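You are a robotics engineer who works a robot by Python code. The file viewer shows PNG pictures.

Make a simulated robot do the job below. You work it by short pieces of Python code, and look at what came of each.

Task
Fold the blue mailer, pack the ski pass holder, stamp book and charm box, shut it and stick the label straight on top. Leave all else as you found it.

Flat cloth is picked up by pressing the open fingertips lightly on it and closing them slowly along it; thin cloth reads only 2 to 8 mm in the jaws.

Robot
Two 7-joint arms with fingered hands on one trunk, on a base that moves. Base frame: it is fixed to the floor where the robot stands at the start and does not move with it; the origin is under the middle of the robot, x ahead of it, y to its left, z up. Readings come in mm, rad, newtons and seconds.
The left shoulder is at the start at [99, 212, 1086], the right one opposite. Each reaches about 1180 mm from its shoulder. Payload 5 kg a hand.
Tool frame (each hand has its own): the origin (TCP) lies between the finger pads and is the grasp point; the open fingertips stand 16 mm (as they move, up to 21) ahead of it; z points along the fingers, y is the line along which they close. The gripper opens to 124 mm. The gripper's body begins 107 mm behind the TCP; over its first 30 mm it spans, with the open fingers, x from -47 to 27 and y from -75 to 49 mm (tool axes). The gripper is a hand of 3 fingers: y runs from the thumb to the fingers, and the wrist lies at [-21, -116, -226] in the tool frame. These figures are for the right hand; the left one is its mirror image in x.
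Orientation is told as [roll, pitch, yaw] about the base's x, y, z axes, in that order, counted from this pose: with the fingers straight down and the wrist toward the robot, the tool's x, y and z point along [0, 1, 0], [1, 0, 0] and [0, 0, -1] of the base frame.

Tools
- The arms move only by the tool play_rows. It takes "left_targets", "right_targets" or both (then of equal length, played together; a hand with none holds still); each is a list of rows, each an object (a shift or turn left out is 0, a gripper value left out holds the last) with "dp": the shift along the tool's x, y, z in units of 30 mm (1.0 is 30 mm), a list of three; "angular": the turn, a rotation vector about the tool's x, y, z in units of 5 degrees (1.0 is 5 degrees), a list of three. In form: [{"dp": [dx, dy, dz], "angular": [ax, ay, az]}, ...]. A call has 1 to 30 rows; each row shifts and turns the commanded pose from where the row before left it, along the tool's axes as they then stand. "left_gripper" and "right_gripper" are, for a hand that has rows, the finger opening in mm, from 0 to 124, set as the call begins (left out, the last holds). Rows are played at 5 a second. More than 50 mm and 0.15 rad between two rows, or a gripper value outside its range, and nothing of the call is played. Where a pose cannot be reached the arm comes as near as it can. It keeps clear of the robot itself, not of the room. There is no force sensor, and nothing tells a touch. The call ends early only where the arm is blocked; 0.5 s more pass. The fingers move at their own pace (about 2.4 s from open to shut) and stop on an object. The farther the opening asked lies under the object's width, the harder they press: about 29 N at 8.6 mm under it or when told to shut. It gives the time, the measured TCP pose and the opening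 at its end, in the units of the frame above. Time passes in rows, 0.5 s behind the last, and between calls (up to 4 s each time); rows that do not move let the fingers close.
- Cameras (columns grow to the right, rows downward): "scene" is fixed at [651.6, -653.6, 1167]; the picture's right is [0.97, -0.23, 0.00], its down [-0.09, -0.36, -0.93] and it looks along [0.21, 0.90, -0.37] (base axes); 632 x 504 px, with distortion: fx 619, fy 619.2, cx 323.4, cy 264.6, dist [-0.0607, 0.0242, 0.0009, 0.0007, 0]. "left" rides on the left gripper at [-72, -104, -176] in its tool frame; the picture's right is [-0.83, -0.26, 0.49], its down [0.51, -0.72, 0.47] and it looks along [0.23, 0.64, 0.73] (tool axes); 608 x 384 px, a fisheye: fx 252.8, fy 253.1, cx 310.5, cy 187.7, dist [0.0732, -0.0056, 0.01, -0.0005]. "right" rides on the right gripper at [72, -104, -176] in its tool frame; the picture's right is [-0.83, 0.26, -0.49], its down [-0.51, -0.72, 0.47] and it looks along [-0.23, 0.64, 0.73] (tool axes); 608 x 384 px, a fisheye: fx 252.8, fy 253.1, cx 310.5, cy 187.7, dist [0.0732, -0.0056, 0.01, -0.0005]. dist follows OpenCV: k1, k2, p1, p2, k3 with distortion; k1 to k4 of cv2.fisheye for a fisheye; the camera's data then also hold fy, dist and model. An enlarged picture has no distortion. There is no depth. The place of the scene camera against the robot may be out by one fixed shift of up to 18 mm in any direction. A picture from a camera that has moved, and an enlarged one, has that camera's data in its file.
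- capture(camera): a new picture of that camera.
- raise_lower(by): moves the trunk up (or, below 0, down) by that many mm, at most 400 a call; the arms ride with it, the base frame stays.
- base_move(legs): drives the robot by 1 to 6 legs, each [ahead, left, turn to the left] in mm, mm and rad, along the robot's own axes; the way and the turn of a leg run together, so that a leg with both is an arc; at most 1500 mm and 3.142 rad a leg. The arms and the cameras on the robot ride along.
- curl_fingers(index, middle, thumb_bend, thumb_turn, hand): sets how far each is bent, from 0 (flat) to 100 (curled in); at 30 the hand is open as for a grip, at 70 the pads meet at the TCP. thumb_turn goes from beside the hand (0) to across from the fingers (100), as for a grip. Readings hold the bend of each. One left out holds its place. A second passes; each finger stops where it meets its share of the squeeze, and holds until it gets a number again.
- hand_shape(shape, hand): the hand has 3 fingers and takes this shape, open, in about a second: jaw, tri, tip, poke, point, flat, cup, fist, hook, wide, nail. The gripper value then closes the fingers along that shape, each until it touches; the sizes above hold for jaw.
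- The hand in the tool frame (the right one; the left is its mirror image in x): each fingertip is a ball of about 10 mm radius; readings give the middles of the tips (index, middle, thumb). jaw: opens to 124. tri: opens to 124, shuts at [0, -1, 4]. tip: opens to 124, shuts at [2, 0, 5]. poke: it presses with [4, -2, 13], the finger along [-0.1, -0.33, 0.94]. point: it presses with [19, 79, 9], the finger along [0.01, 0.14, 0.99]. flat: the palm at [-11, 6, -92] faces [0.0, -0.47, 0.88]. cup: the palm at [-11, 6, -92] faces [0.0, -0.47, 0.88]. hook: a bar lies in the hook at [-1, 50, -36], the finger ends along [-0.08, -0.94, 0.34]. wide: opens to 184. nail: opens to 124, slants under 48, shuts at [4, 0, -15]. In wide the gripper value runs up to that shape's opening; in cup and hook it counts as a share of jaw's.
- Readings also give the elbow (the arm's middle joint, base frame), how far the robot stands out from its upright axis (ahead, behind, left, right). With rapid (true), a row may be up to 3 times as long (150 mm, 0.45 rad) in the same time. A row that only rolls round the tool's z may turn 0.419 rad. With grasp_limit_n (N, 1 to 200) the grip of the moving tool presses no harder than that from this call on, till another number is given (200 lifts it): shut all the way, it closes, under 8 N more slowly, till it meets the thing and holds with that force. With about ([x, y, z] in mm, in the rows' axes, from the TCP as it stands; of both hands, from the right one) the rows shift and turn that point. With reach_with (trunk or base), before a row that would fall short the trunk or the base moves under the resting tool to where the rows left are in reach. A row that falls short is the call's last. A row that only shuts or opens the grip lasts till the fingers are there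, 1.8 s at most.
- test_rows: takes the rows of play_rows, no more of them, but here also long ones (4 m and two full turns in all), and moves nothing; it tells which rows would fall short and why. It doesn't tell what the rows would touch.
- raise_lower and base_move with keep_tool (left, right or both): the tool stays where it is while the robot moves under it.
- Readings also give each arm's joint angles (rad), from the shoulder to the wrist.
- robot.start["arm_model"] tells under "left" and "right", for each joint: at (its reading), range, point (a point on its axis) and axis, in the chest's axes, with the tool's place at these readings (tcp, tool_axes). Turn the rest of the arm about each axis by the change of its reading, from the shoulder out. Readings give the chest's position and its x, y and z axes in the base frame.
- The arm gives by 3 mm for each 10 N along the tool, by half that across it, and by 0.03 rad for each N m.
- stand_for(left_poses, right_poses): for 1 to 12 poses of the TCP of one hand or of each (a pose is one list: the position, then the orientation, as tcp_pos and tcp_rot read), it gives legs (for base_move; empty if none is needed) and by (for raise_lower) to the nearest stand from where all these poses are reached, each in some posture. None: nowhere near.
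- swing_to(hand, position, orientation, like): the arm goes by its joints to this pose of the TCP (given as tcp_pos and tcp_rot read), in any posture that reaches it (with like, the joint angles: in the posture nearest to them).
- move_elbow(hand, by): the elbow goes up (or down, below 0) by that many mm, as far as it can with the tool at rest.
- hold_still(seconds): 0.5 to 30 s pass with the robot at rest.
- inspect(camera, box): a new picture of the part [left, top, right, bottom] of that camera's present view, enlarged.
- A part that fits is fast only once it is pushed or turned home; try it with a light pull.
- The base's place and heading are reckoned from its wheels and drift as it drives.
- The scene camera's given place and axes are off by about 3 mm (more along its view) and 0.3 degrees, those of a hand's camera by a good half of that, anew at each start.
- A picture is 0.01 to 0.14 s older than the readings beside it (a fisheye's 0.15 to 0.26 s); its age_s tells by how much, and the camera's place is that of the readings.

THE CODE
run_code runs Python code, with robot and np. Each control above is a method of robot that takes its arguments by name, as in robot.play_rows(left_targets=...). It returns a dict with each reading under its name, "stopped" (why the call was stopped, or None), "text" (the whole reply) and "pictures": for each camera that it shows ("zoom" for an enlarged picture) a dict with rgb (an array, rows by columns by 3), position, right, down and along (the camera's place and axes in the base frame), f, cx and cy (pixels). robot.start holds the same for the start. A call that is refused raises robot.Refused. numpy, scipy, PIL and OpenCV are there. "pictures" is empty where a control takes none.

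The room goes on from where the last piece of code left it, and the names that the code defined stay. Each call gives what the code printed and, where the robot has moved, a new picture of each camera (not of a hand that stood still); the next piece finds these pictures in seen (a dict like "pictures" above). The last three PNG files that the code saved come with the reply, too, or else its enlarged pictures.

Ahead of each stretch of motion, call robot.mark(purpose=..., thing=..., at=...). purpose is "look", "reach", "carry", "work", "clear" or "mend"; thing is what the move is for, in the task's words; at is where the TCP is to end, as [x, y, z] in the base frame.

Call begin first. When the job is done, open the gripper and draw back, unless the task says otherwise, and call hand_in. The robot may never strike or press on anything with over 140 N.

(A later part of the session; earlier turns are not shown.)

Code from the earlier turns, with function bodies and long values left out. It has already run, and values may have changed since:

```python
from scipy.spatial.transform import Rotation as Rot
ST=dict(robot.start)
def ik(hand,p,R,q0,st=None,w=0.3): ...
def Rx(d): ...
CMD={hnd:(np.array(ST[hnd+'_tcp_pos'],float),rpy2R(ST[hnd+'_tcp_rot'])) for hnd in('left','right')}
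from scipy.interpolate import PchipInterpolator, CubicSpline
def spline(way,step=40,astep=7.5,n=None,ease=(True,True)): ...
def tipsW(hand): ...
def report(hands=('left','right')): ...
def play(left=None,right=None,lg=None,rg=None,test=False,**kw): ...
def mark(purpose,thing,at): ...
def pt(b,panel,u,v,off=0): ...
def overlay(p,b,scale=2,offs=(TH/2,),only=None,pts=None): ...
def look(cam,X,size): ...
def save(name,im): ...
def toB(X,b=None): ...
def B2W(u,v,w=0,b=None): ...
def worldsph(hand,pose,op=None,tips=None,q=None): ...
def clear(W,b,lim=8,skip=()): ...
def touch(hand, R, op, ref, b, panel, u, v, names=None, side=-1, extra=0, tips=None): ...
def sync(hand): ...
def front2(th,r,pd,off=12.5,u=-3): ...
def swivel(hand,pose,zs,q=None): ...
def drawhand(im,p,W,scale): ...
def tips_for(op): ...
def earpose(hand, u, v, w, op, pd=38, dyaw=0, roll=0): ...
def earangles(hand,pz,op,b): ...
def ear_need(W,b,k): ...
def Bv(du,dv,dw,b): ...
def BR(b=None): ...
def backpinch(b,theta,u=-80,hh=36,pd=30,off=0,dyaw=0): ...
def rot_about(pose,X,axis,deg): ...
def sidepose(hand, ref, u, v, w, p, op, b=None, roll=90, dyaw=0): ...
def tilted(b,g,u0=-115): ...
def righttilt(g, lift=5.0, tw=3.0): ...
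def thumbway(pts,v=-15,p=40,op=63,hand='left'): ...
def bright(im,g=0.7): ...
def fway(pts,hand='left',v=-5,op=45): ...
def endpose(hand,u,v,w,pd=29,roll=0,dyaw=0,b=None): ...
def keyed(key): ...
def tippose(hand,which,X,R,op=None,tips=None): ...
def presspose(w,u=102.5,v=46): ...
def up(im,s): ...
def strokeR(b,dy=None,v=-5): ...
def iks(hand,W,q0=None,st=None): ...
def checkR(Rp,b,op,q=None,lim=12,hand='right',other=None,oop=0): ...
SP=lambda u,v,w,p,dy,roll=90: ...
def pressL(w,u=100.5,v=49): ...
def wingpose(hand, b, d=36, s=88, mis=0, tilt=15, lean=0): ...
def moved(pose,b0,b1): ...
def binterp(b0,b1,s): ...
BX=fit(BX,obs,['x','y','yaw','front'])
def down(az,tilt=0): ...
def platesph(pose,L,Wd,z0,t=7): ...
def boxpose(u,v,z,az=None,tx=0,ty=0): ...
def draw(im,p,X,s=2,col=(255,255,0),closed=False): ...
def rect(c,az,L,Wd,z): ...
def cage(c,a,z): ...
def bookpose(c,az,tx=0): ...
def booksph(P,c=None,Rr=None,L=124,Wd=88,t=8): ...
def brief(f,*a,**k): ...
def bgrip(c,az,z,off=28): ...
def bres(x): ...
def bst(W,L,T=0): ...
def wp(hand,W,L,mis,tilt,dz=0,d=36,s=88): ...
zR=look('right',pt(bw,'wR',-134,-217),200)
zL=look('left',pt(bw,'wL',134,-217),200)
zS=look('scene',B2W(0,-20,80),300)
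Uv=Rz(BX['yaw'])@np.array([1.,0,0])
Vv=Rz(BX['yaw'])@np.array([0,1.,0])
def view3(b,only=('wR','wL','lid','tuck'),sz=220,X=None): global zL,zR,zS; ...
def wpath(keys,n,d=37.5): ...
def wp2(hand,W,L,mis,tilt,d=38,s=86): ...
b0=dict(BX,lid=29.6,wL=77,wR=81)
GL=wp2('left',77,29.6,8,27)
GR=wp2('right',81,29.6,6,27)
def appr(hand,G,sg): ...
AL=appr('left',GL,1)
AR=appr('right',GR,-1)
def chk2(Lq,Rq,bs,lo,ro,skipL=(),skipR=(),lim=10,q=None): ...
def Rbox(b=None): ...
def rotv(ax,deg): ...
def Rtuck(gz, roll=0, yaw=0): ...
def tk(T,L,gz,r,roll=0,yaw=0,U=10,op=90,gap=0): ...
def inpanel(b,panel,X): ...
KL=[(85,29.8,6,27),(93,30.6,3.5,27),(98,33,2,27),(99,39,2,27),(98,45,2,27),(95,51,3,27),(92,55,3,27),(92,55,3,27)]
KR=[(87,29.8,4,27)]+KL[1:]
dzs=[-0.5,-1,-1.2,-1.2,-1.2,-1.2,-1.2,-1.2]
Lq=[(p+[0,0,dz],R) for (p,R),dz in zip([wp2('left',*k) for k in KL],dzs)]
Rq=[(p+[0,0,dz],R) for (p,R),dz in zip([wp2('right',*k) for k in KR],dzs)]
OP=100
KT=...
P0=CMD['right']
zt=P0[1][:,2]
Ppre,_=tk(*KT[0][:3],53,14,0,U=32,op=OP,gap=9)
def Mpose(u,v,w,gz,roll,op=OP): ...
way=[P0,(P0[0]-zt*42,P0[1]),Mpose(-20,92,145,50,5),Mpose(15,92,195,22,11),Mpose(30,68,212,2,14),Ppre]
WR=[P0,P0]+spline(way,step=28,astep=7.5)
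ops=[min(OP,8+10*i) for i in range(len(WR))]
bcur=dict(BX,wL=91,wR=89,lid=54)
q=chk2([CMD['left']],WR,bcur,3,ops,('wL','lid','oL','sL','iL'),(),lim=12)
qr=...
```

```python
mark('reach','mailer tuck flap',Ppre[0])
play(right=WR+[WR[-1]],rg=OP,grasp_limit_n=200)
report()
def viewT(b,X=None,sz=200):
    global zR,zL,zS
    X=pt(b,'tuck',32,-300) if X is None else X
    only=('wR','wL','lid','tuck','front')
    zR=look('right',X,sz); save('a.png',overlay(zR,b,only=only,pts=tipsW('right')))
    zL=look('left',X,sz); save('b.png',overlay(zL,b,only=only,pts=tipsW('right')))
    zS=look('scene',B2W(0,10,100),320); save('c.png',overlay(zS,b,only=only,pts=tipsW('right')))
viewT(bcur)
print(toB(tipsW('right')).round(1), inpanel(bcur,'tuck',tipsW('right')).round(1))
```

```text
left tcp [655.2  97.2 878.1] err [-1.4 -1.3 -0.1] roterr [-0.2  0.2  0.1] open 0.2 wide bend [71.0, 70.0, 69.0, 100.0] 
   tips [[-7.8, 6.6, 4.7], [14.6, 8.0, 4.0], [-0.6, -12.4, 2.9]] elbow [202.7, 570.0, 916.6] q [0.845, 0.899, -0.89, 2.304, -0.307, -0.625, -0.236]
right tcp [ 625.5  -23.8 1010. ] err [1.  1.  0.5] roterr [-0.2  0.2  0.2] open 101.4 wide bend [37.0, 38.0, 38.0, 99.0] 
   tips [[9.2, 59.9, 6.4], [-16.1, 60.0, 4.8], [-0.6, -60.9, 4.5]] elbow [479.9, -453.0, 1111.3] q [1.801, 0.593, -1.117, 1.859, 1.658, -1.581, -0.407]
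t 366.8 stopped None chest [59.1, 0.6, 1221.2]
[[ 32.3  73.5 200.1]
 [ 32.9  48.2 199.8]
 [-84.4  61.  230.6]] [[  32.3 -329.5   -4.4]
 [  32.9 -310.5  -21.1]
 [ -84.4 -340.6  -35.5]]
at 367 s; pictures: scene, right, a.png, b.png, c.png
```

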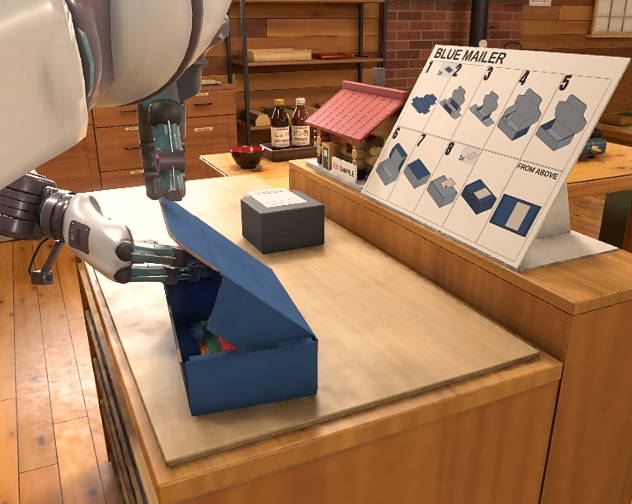

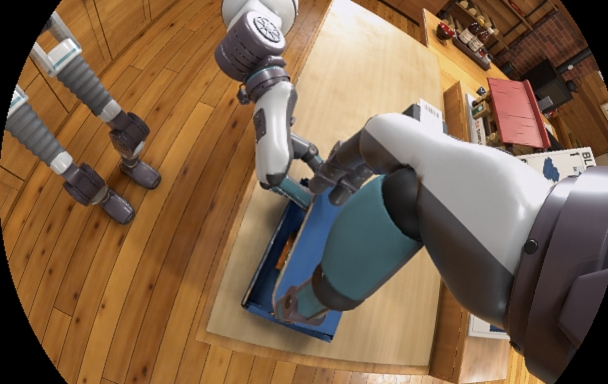

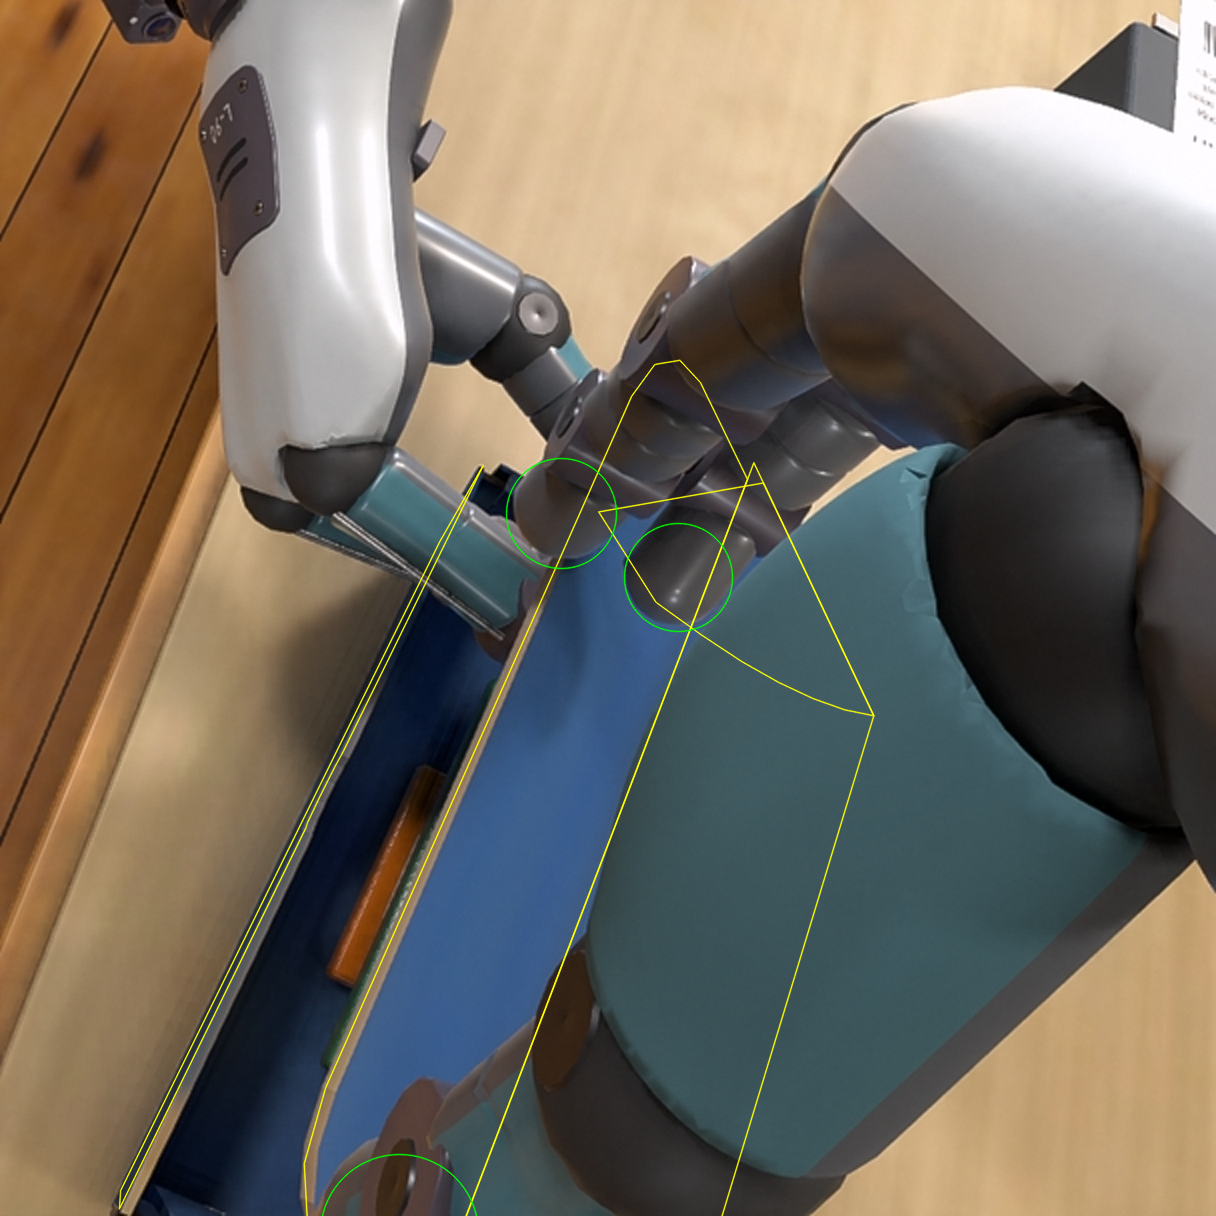

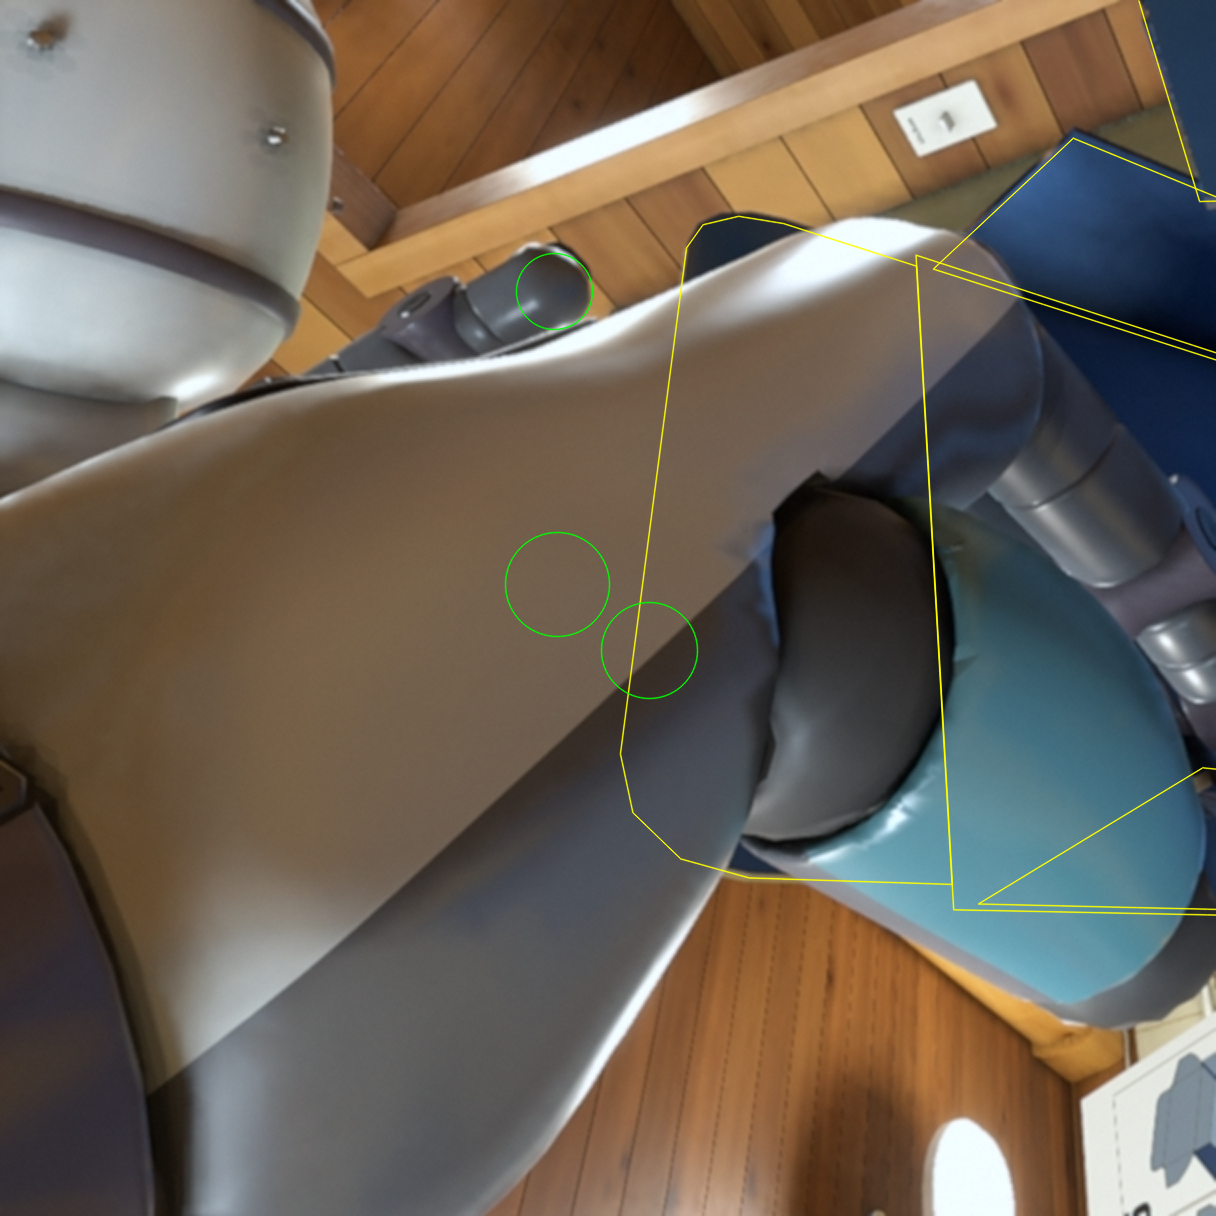

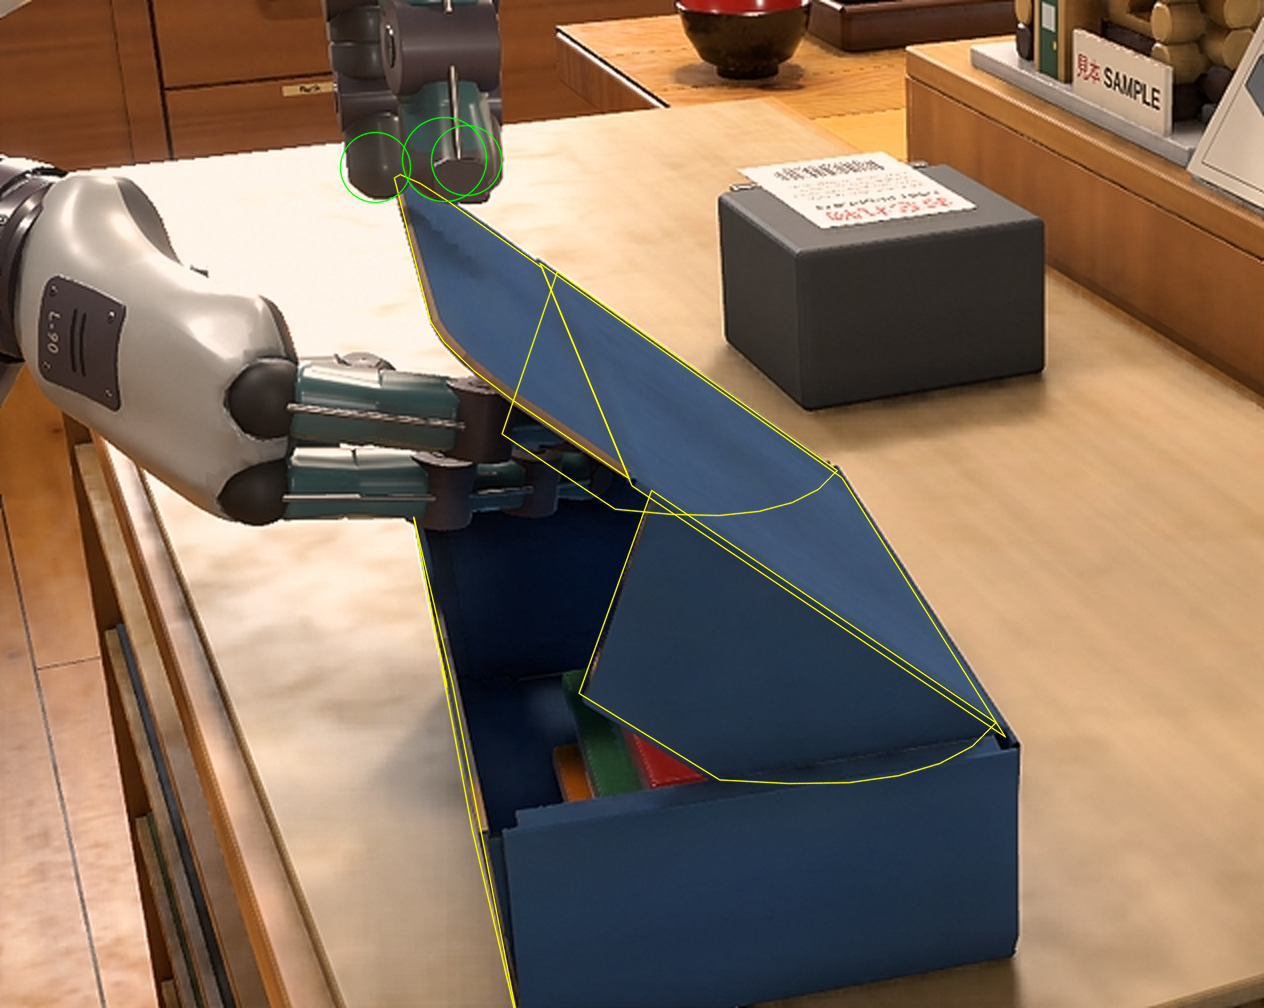

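```python
Pc0,bT=tk(3,54,-3,50.4,14,0,U=32,op=OP)
LOP=80
TL=tips_for(LOP)*[-1,1,1]
azB=BX['yaw']-180+np.degrees(np.arctan2(7.7,LOP+20))
def backpose(v,w,u=30):
    R=down(azB); return (B2W(u,v,w)-R@((TL[0]+TL[2])/2),R)
PB=backpose(-86.5,47); print(toB(TL@PB[1].T+PB[0]).round(1))
P0=CMD['left']; zt=P0[1][:,2]
def Lpose(u,v,w,gz): return (B2W(u,v,w),Rbox()@rotv([1,0,0],-gz)@Rbox().T@down(BX['yaw']-180))
way=[P0,(P0[0]-zt*36+Uv*4,P0[1]),Lpose(150,58,112,62),Lpose(190,15,122,42),Lpose(170,-65,122,16),(B2W(85,-104,100),PB[1]),(PB[0]-Vv*9+[0,0,14],PB[1]),PB]
WL=[P0,P0]+spline(way,step=32,astep=7.5)
ops=[min(LOP,8+10*i) for i in range(len(WL))]
bT2=dict(BX,wL=89,wR=89,lid=52,tuck=7)
q=chk2(WL,[Pc0],bT2,ops,OP,(),('tuck',),lim=12)
play(left=WL,test=True)
```

```text
[[ -20.1  -86.    47.8]
 [ -18.9 -110.7   47.2]
 [  80.1  -87.    49.1]]
0 L {'wL:index': 4, 'wL:middle': 3, 'wL:thumb': 0, 'oL:thumb': 11, 'sL:thumb': 11, 'iL:thumb': 11} R {} (45, 'palm', 'index') 
1 L {'wL:index': 9, 'wL:middle': 8, 'wL:thumb': 5, 'oL:thumb': 11, 'sL:thumb': 11} R {} (45, 'palm', 'index') 
2 L {'wL:thumb': 11} R {} (46, 'middle', 'index') 
3 L {} R {} (41, 'middle', 'index') 
4 L {'wL:index': 6, 'wL:middle': 5} R {} (40, 'middle', 'index') 
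5 L {} R {} (49, 'middle', 'index') 
6 L {} R {} (53, 'middle', 'middle') 
7 L {} R {} (57, 'middle', 'middle') 
8 L {'lid:middle': 12} R {} (62, 'middle', 'middle') 
9 L {} R {} (68, 'middle', 'middle') 
10 L {} R {} (74, 'index', 'middle') 
11 L {} R {} (86, 'palm', 'middle') 
12 L {} R {} (97, 'palm', 'middle') 
13 L {} R {} (106, 'palm', 'middle') 
14 L {} R {} (117, 'palm', 'middle') 
15 L {} R {} (106, 'cam', 'middle') 
16 L {} R {} (80, 'cam', 'middle') 
17 L {'back:index': 8, 'back:thumb': 8, 'lid:index': 8, 'lid:thumb': 8} R {} (67, 'cam', 'middle') 
18 L {'back:index': 2, 'back:thumb': 1, 'lid:index': 2, 'lid:thumb': 1} R {} (62, 'cam', 'middle') 
ql [1.41, 0.49, -0.83, 1.52, 1.36, -1.36, -0.69] qr [1.78, 0.61, -1.12, 1.9, 1.63, -1.56, -0.4]
every row is in reach
left fingertips at the last pose, as now bent (base frame): [[768.0, 34.0, 836.0], [791.0, 36.0, 837.0], [773.0, 53.0, 838.0]]
at 367 s; pictures: scene
```

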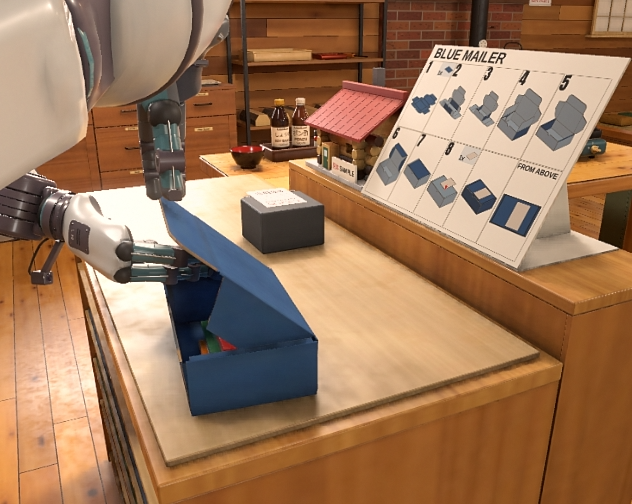

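```python
way=[P0,(P0[0]-zt*44+Uv*4,P0[1]),Lpose(150,66,114,62),Lpose(198,18,122,42),Lpose(184,-65,122,16),(B2W(90,-108,100),PB[1]),(PB[0]-Vv*10+[0,0,14],PB[1]),(PB[0]-Vv*3,PB[1])]
WL=[P0,P0]+spline(way,step=32,astep=7.5)
mark('work','mailer tuck flap',Pc0[0])
play(right=[((CMD['right'][0]+Pc0[0]*2)/3,Pc0[1]),Pc0,Pc0])
print(inpanel(bT,'tuck',tipsW('right')).round(1))
mark('reach','mailer back wall',PB[0])
play(left=WL[:6],lg=LOP,grasp_limit_n=200)
zS1=look('scene',B2W(0,10,100),320); save('c.png',overlay(zS1,bT2,only=('wR','wL','lid','tuck','front'),pts=tipsW('right')))
zR=look('right',pt(bT2,'tuck',32,-300),200); save('a.png',overlay(zR,bT2,only=('lid','tuck','front'),pts=tipsW('right')))
report()
```

```text
[[  32.7 -327.9    3.7]
 [  33.3 -308.4  -12.5]
 [ -84.1 -337.9  -27.2]]
left tcp [607.1 145.9 901.6] err [-1.5 -0.9 -3. ] roterr [-0.  -0.2 -0.2] open 77.9 wide bend [44.0, 45.0, 45.0, 99.0] 
   tips [[-9.4, 48.8, 5.4], [15.4, 49.5, 4.5], [-0.1, -50.4, 3.1]] elbow [205.4, 638.8, 1027.9] q [1.016, 1.155, -0.951, 2.452, 0.147, -0.66, -0.293]
right tcp [ 618.9  -24.  1000.1] err [1.  1.3 0.9] roterr [ 0.1 -0.   0.2] open 101.4 wide bend [37.0, 38.0, 38.0, 99.0] 
   tips [[9.2, 59.9, 6.4], [-16.1, 60.0, 4.8], [-0.6, -60.9, 4.5]] elbow [474.7, -458.3, 1108.0] q [1.796, 0.611, -1.131, 1.897, 1.639, -1.55, -0.398]
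t 371.3 stopped None chest [60.8, 0.5, 1219.7]
at 371 s; pictures: scene, right, left, c.png, a.png
```

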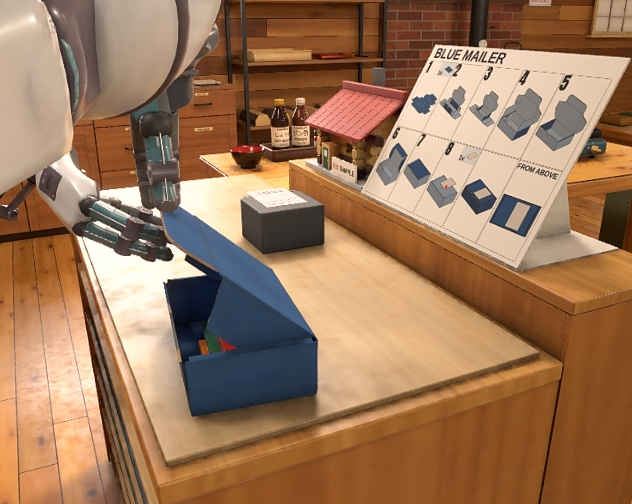

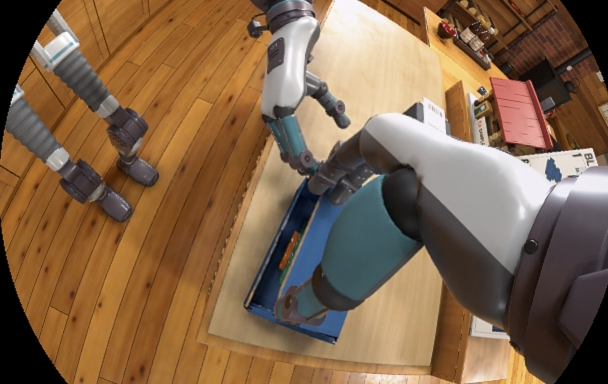

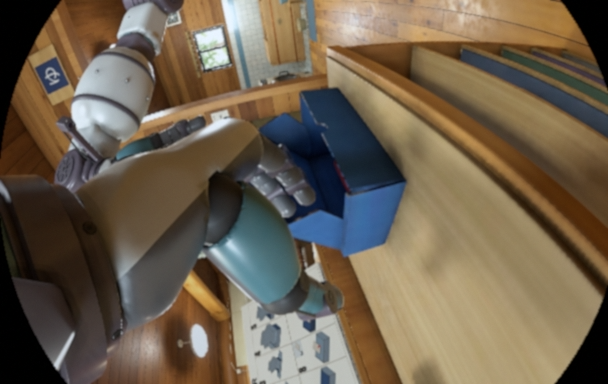

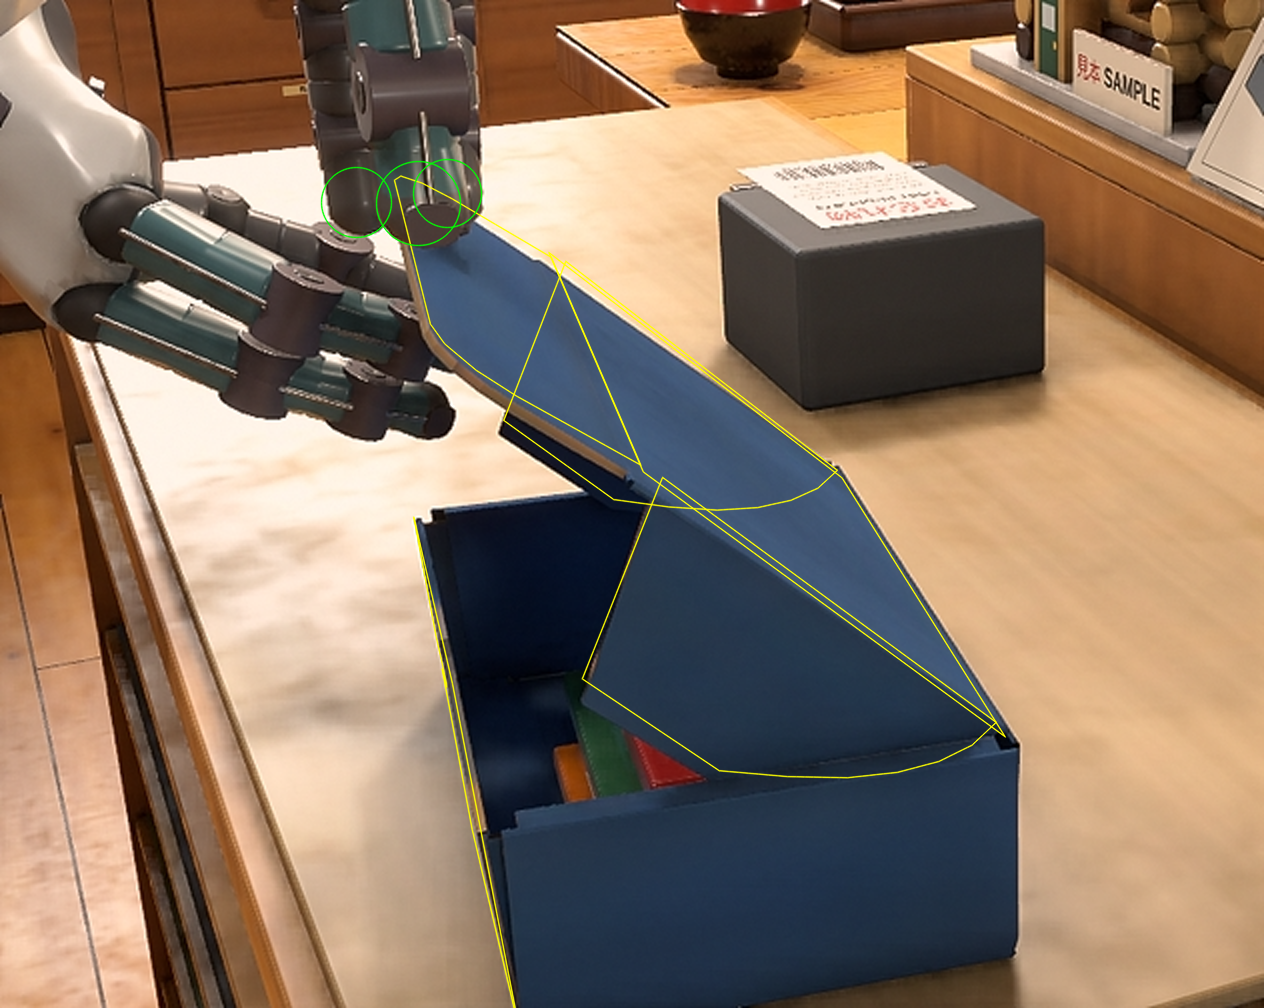

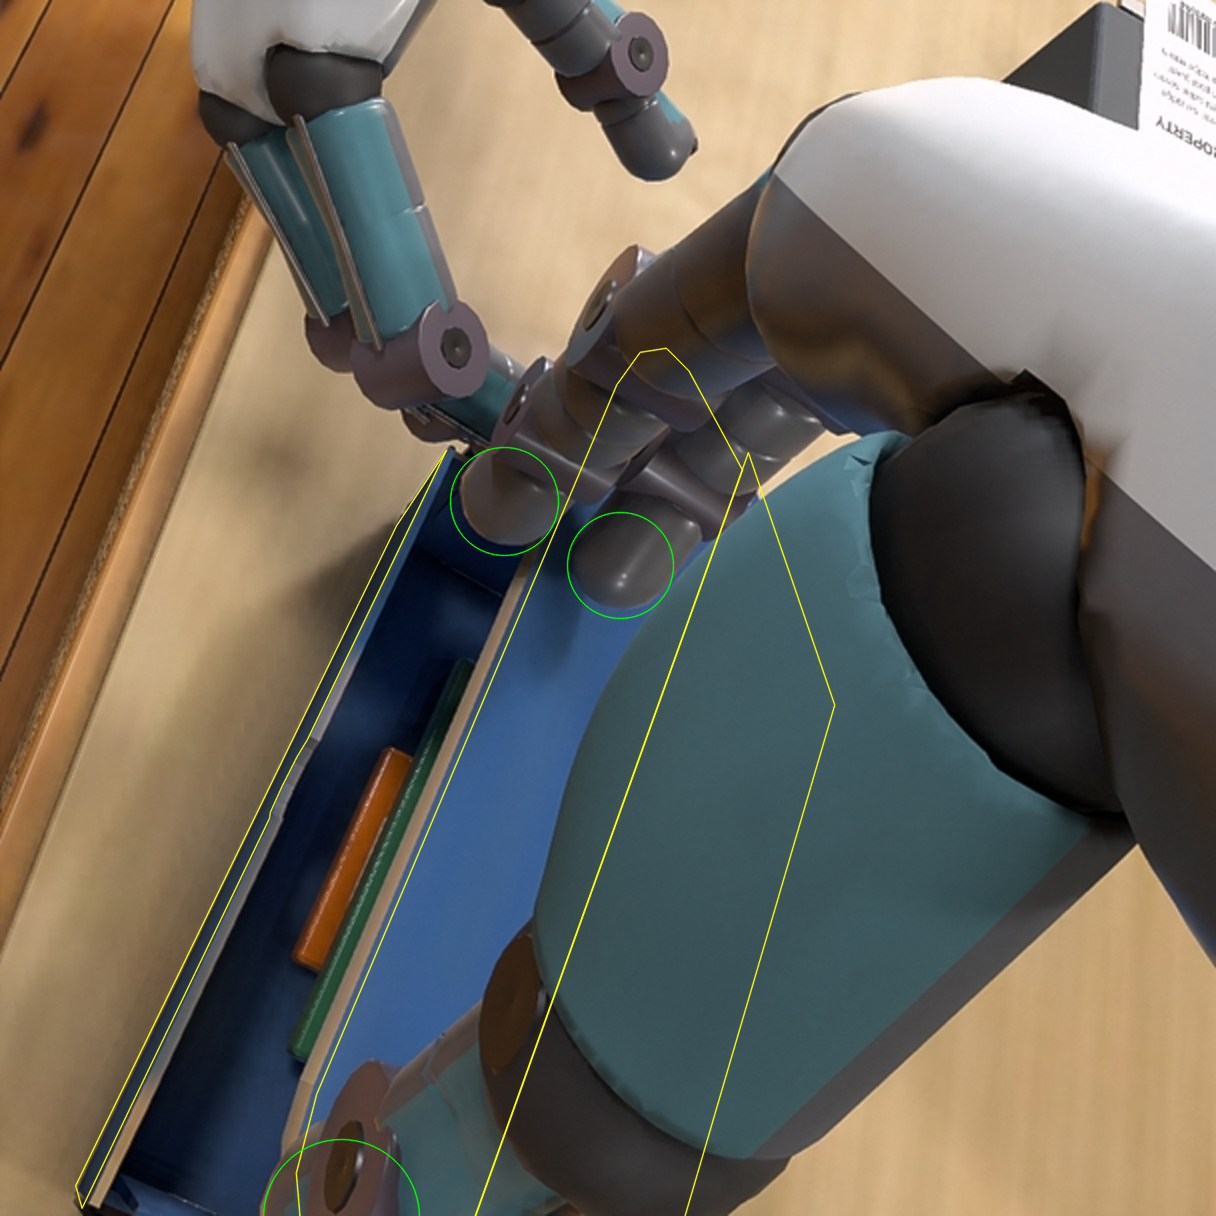

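```python
play(left=WL[6:]+[WL[-1]])
report(('left',)); print(toB(tipsW('left')).round(1))
bT2=dict(BX,wL=89,wR=89,lid=54,tuck=5)
zL=look('left',B2W(30,-75,60),200); save('b.png',overlay(zL,bT2,only=('lid','back'),offs=(-1.4,),pts=tipsW('left')))
zS=look('scene',B2W(0,-10,100),320); save('c.png',overlay(zS,bT2,only=('wR','wL','lid','tuck','front','back'),pts=np.vstack([tipsW('right'),tipsW('left')])))
```

```text
left tcp [778.2  41.6 840.2] err [ 0.9 -0.5 -1.7] roterr [ 0.1 -0.3 -0.3] open 77.9 wide bend [44.0, 45.0, 45.0, 99.0] 
   tips [[-7.9, 50.4, 4.5], [15.4, 49.5, 4.5], [-0.1, -50.4, 3.1]] elbow [453.1, 456.4, 1045.8] q [1.642, 0.609, -1.204, 1.51, 1.588, -1.119, -0.677]
t 374.7 stopped None chest [60.7, 0.4, 1219.8]
[[ -21.7  -90.5   45.9]
 [ -19.2 -113.7   46. ]
 [  79.4  -91.1   47.3]]
at 375 s; pictures: scene, left, b.png, c.png
```

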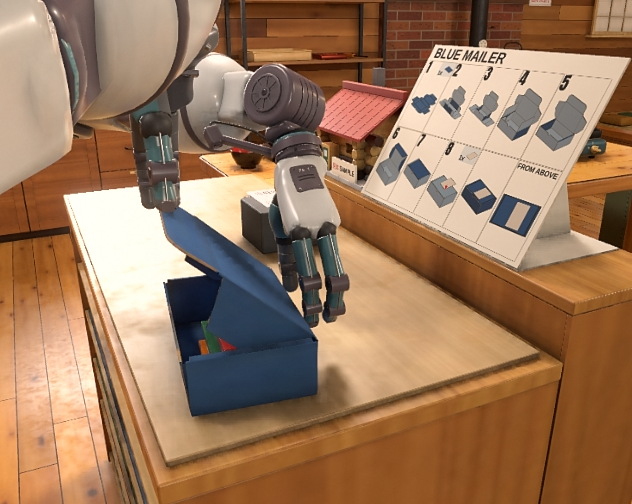

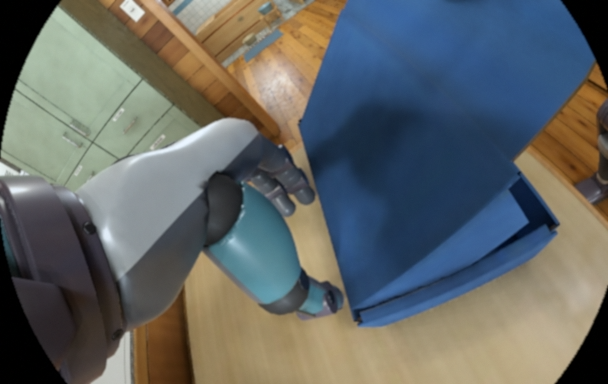

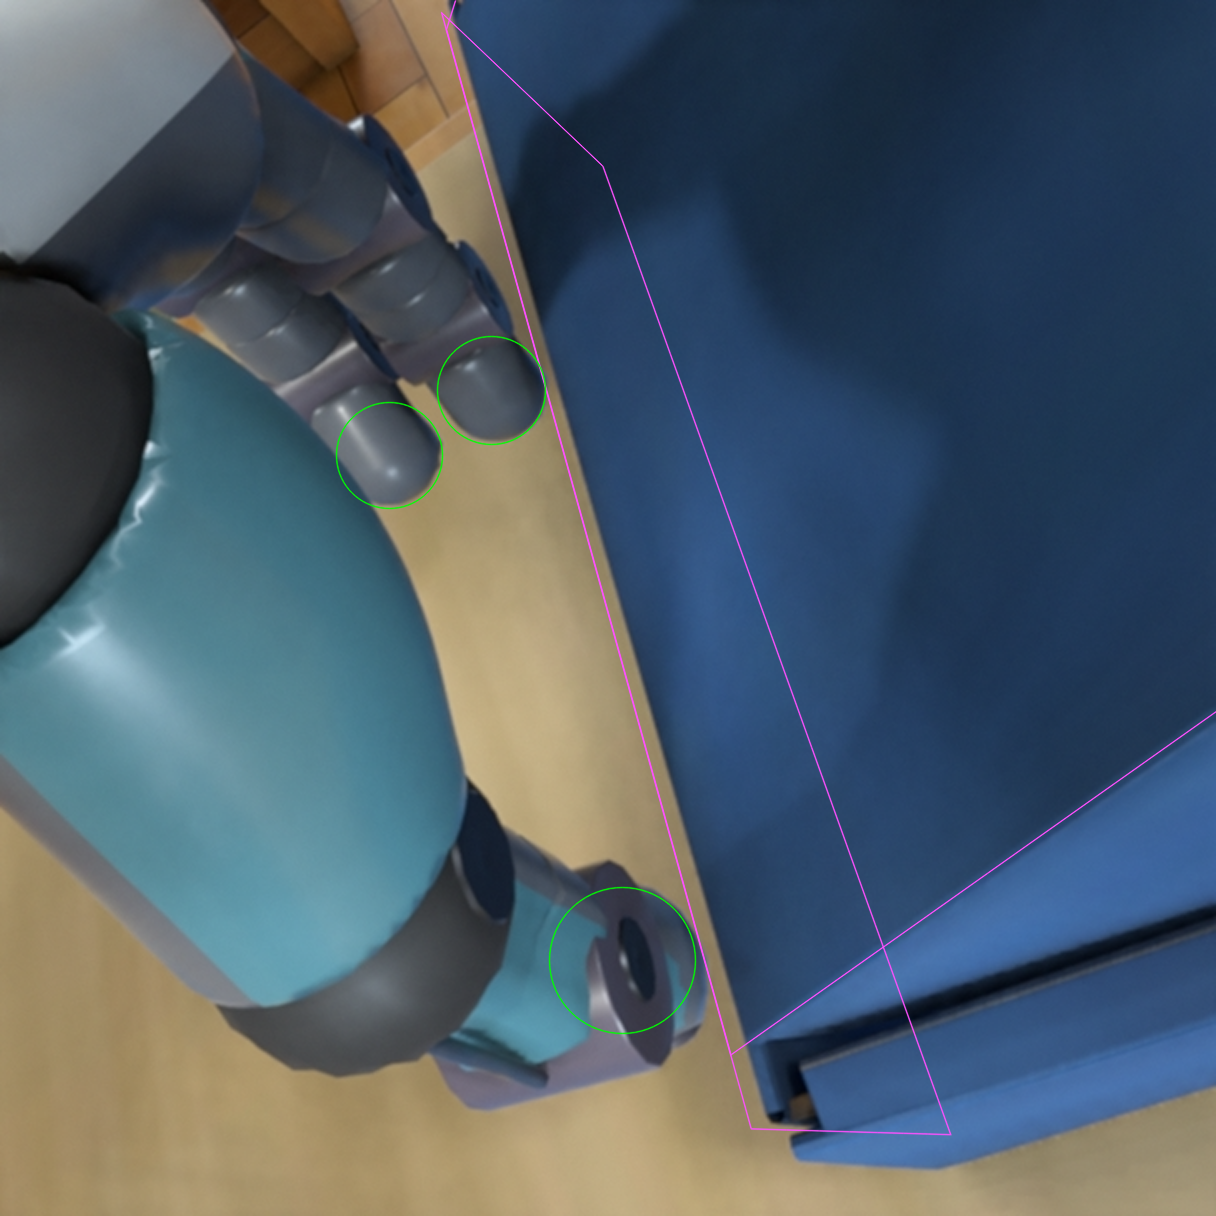

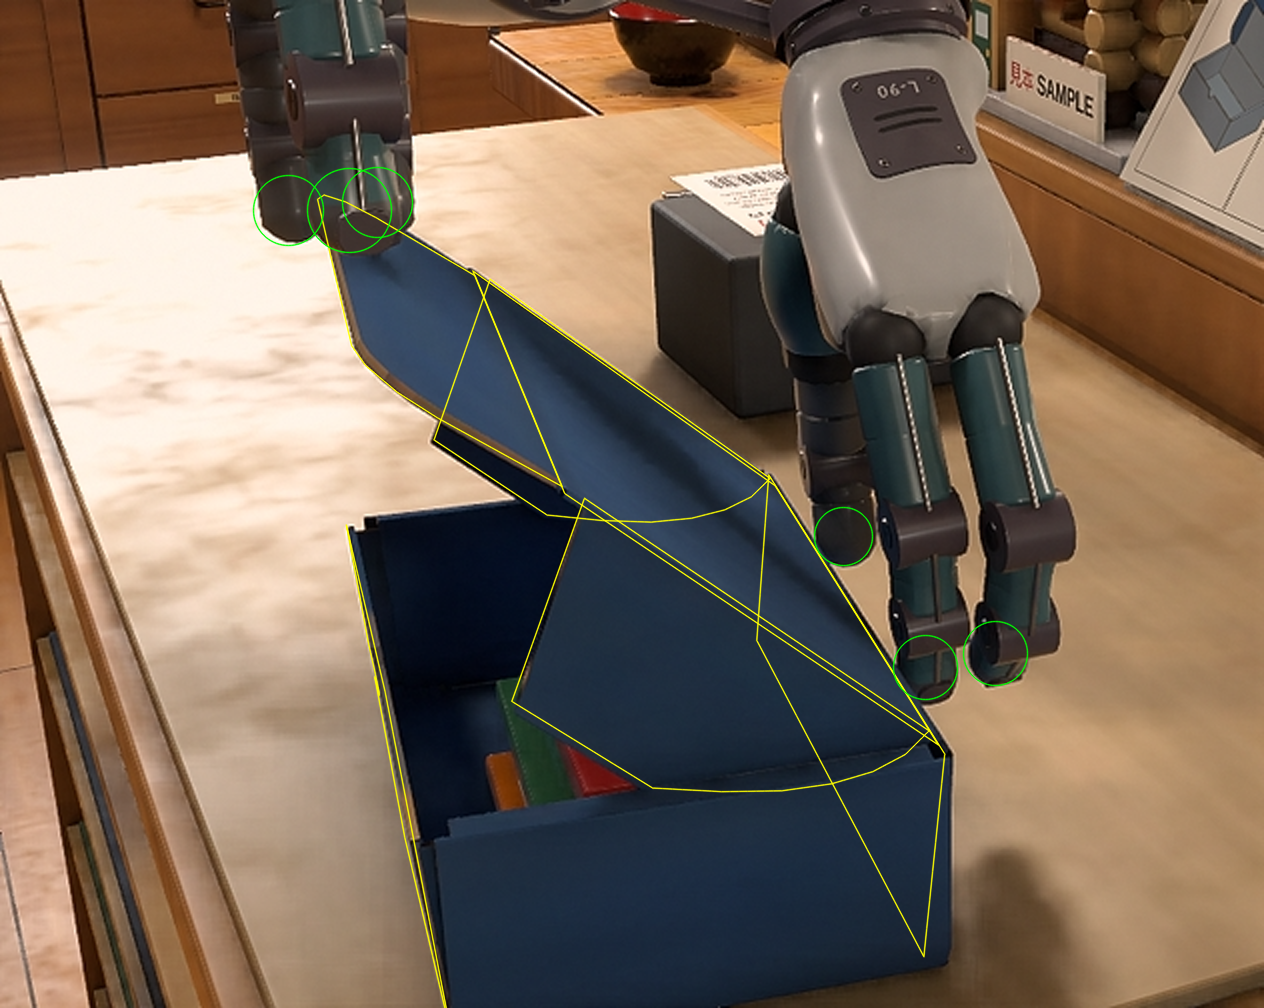

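```python
def tpath(keys,n,U=32):
    K=np.array(keys,float); f=PchipInterpolator(np.linspace(0,1,len(K)),K); S=f(np.linspace(0,1,n+1))
    r=[tk(*s,U=U,op=OP) for s in S]; return S,[x[0] for x in r],[x[1] for x in r]
S,Rq,bs=tpath([(5,53.5,-3,50.4,14,0),(17,53,6,49,14,0),(32,53,19,47.5,14,1),(47,53,30,46.3,15,3),(60,54,35,44.5,17,8)],8)
print([round(np.degrees(Rot.from_matrix(Rq[i+1][1]@Rq[i][1].T).magnitude()),1) for i in range(8)],Rq[0][0]-CMD['right'][0])
PB1=(CMD['left'][0]+Vv*6.5+[0,0,1],CMD['left'][1])
Lq=[((CMD['left'][0]+PB1[0]*2)/3,PB1[1]),PB1]
chk2([PB1],Rq[1::2],bs[1::2],LOP,OP,('back','lid'),('tuck',))
mark('work','mailer tuck flap',Rq[-1][0])
play(left=Lq,right=[CMD['right']]+Rq[1:]+[Rq[-1]])
report()
bT=bs[-1]
zS=look('scene',B2W(0,-10,100),320); save('c.png',overlay(zS,bT,only=('wR','wL','lid','tuck','front','back'),pts=np.vstack([tipsW('right'),tipsW('left')])))
zR=look('right',pt(bT,'tuck',32,-300),200); save('a.png',overlay(zR,bT,only=('lid','tuck','front'),pts=tipsW('right')))
zL=look('left',B2W(30,-20,90),330); save('b.png',overlay(zL,bT,only=('lid','back','tuck','wL'),offs=(-1.4,),pts=tipsW('left')))
```

```text
[np.float64(4.0), np.float64(5.0), np.float64(6.3), np.float64(6.7), np.float64(6.2), np.float64(5.0), np.float64(3.6), np.float64(3.1)] [-0.3 -0.  -0. ]
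0 L {} R {} (64, 'cam', 'middle') 
1 L {} R {} (75, 'cam', 'middle') 
2 L {} R {} (89, 'cam', 'middle') 
3 L {} R {} (101, 'cam', 'middle') 
ql [1.64, 0.62, -1.2, 1.54, 1.59, -1.12, -0.66] qr [1.66, 0.77, -1.21, 2.33, 0.96, -1.29, -0.36]
left tcp [772.4  40.9 841.4] err [ 1.6 -0.7 -1.5] roterr [ 0.2 -0.3 -0.2] open 80.7 wide bend [44.0, 45.0, 45.0, 100.0] 
   tips [[-7.9, 50.4, 4.5], [15.4, 49.5, 4.5], [1.0, -51.2, 3.4]] elbow [452.6, 459.1, 1044.7] q [1.639, 0.618, -1.203, 1.531, 1.583, -1.117, -0.663]
right tcp [598.8 -26.4 950.1] err [-2.7  2.1  5.4] roterr [ 0.8 -0.4  0.7] open 100.5 wide bend [37.0, 38.0, 38.0, 99.0] 
   tips [[8.6, 59.3, 5.1], [-16.2, 58.3, 5.1], [-0.6, -60.9, 4.5]] elbow [407.8, -528.6, 1070.2] q [1.66, 0.791, -1.23, 2.344, 0.932, -1.243, -0.403]
t 377.2 stopped None chest [59.7, -0.4, 1219.0]
at 377 s; pictures: scene, right, left, c.png, a.png, b.png
```

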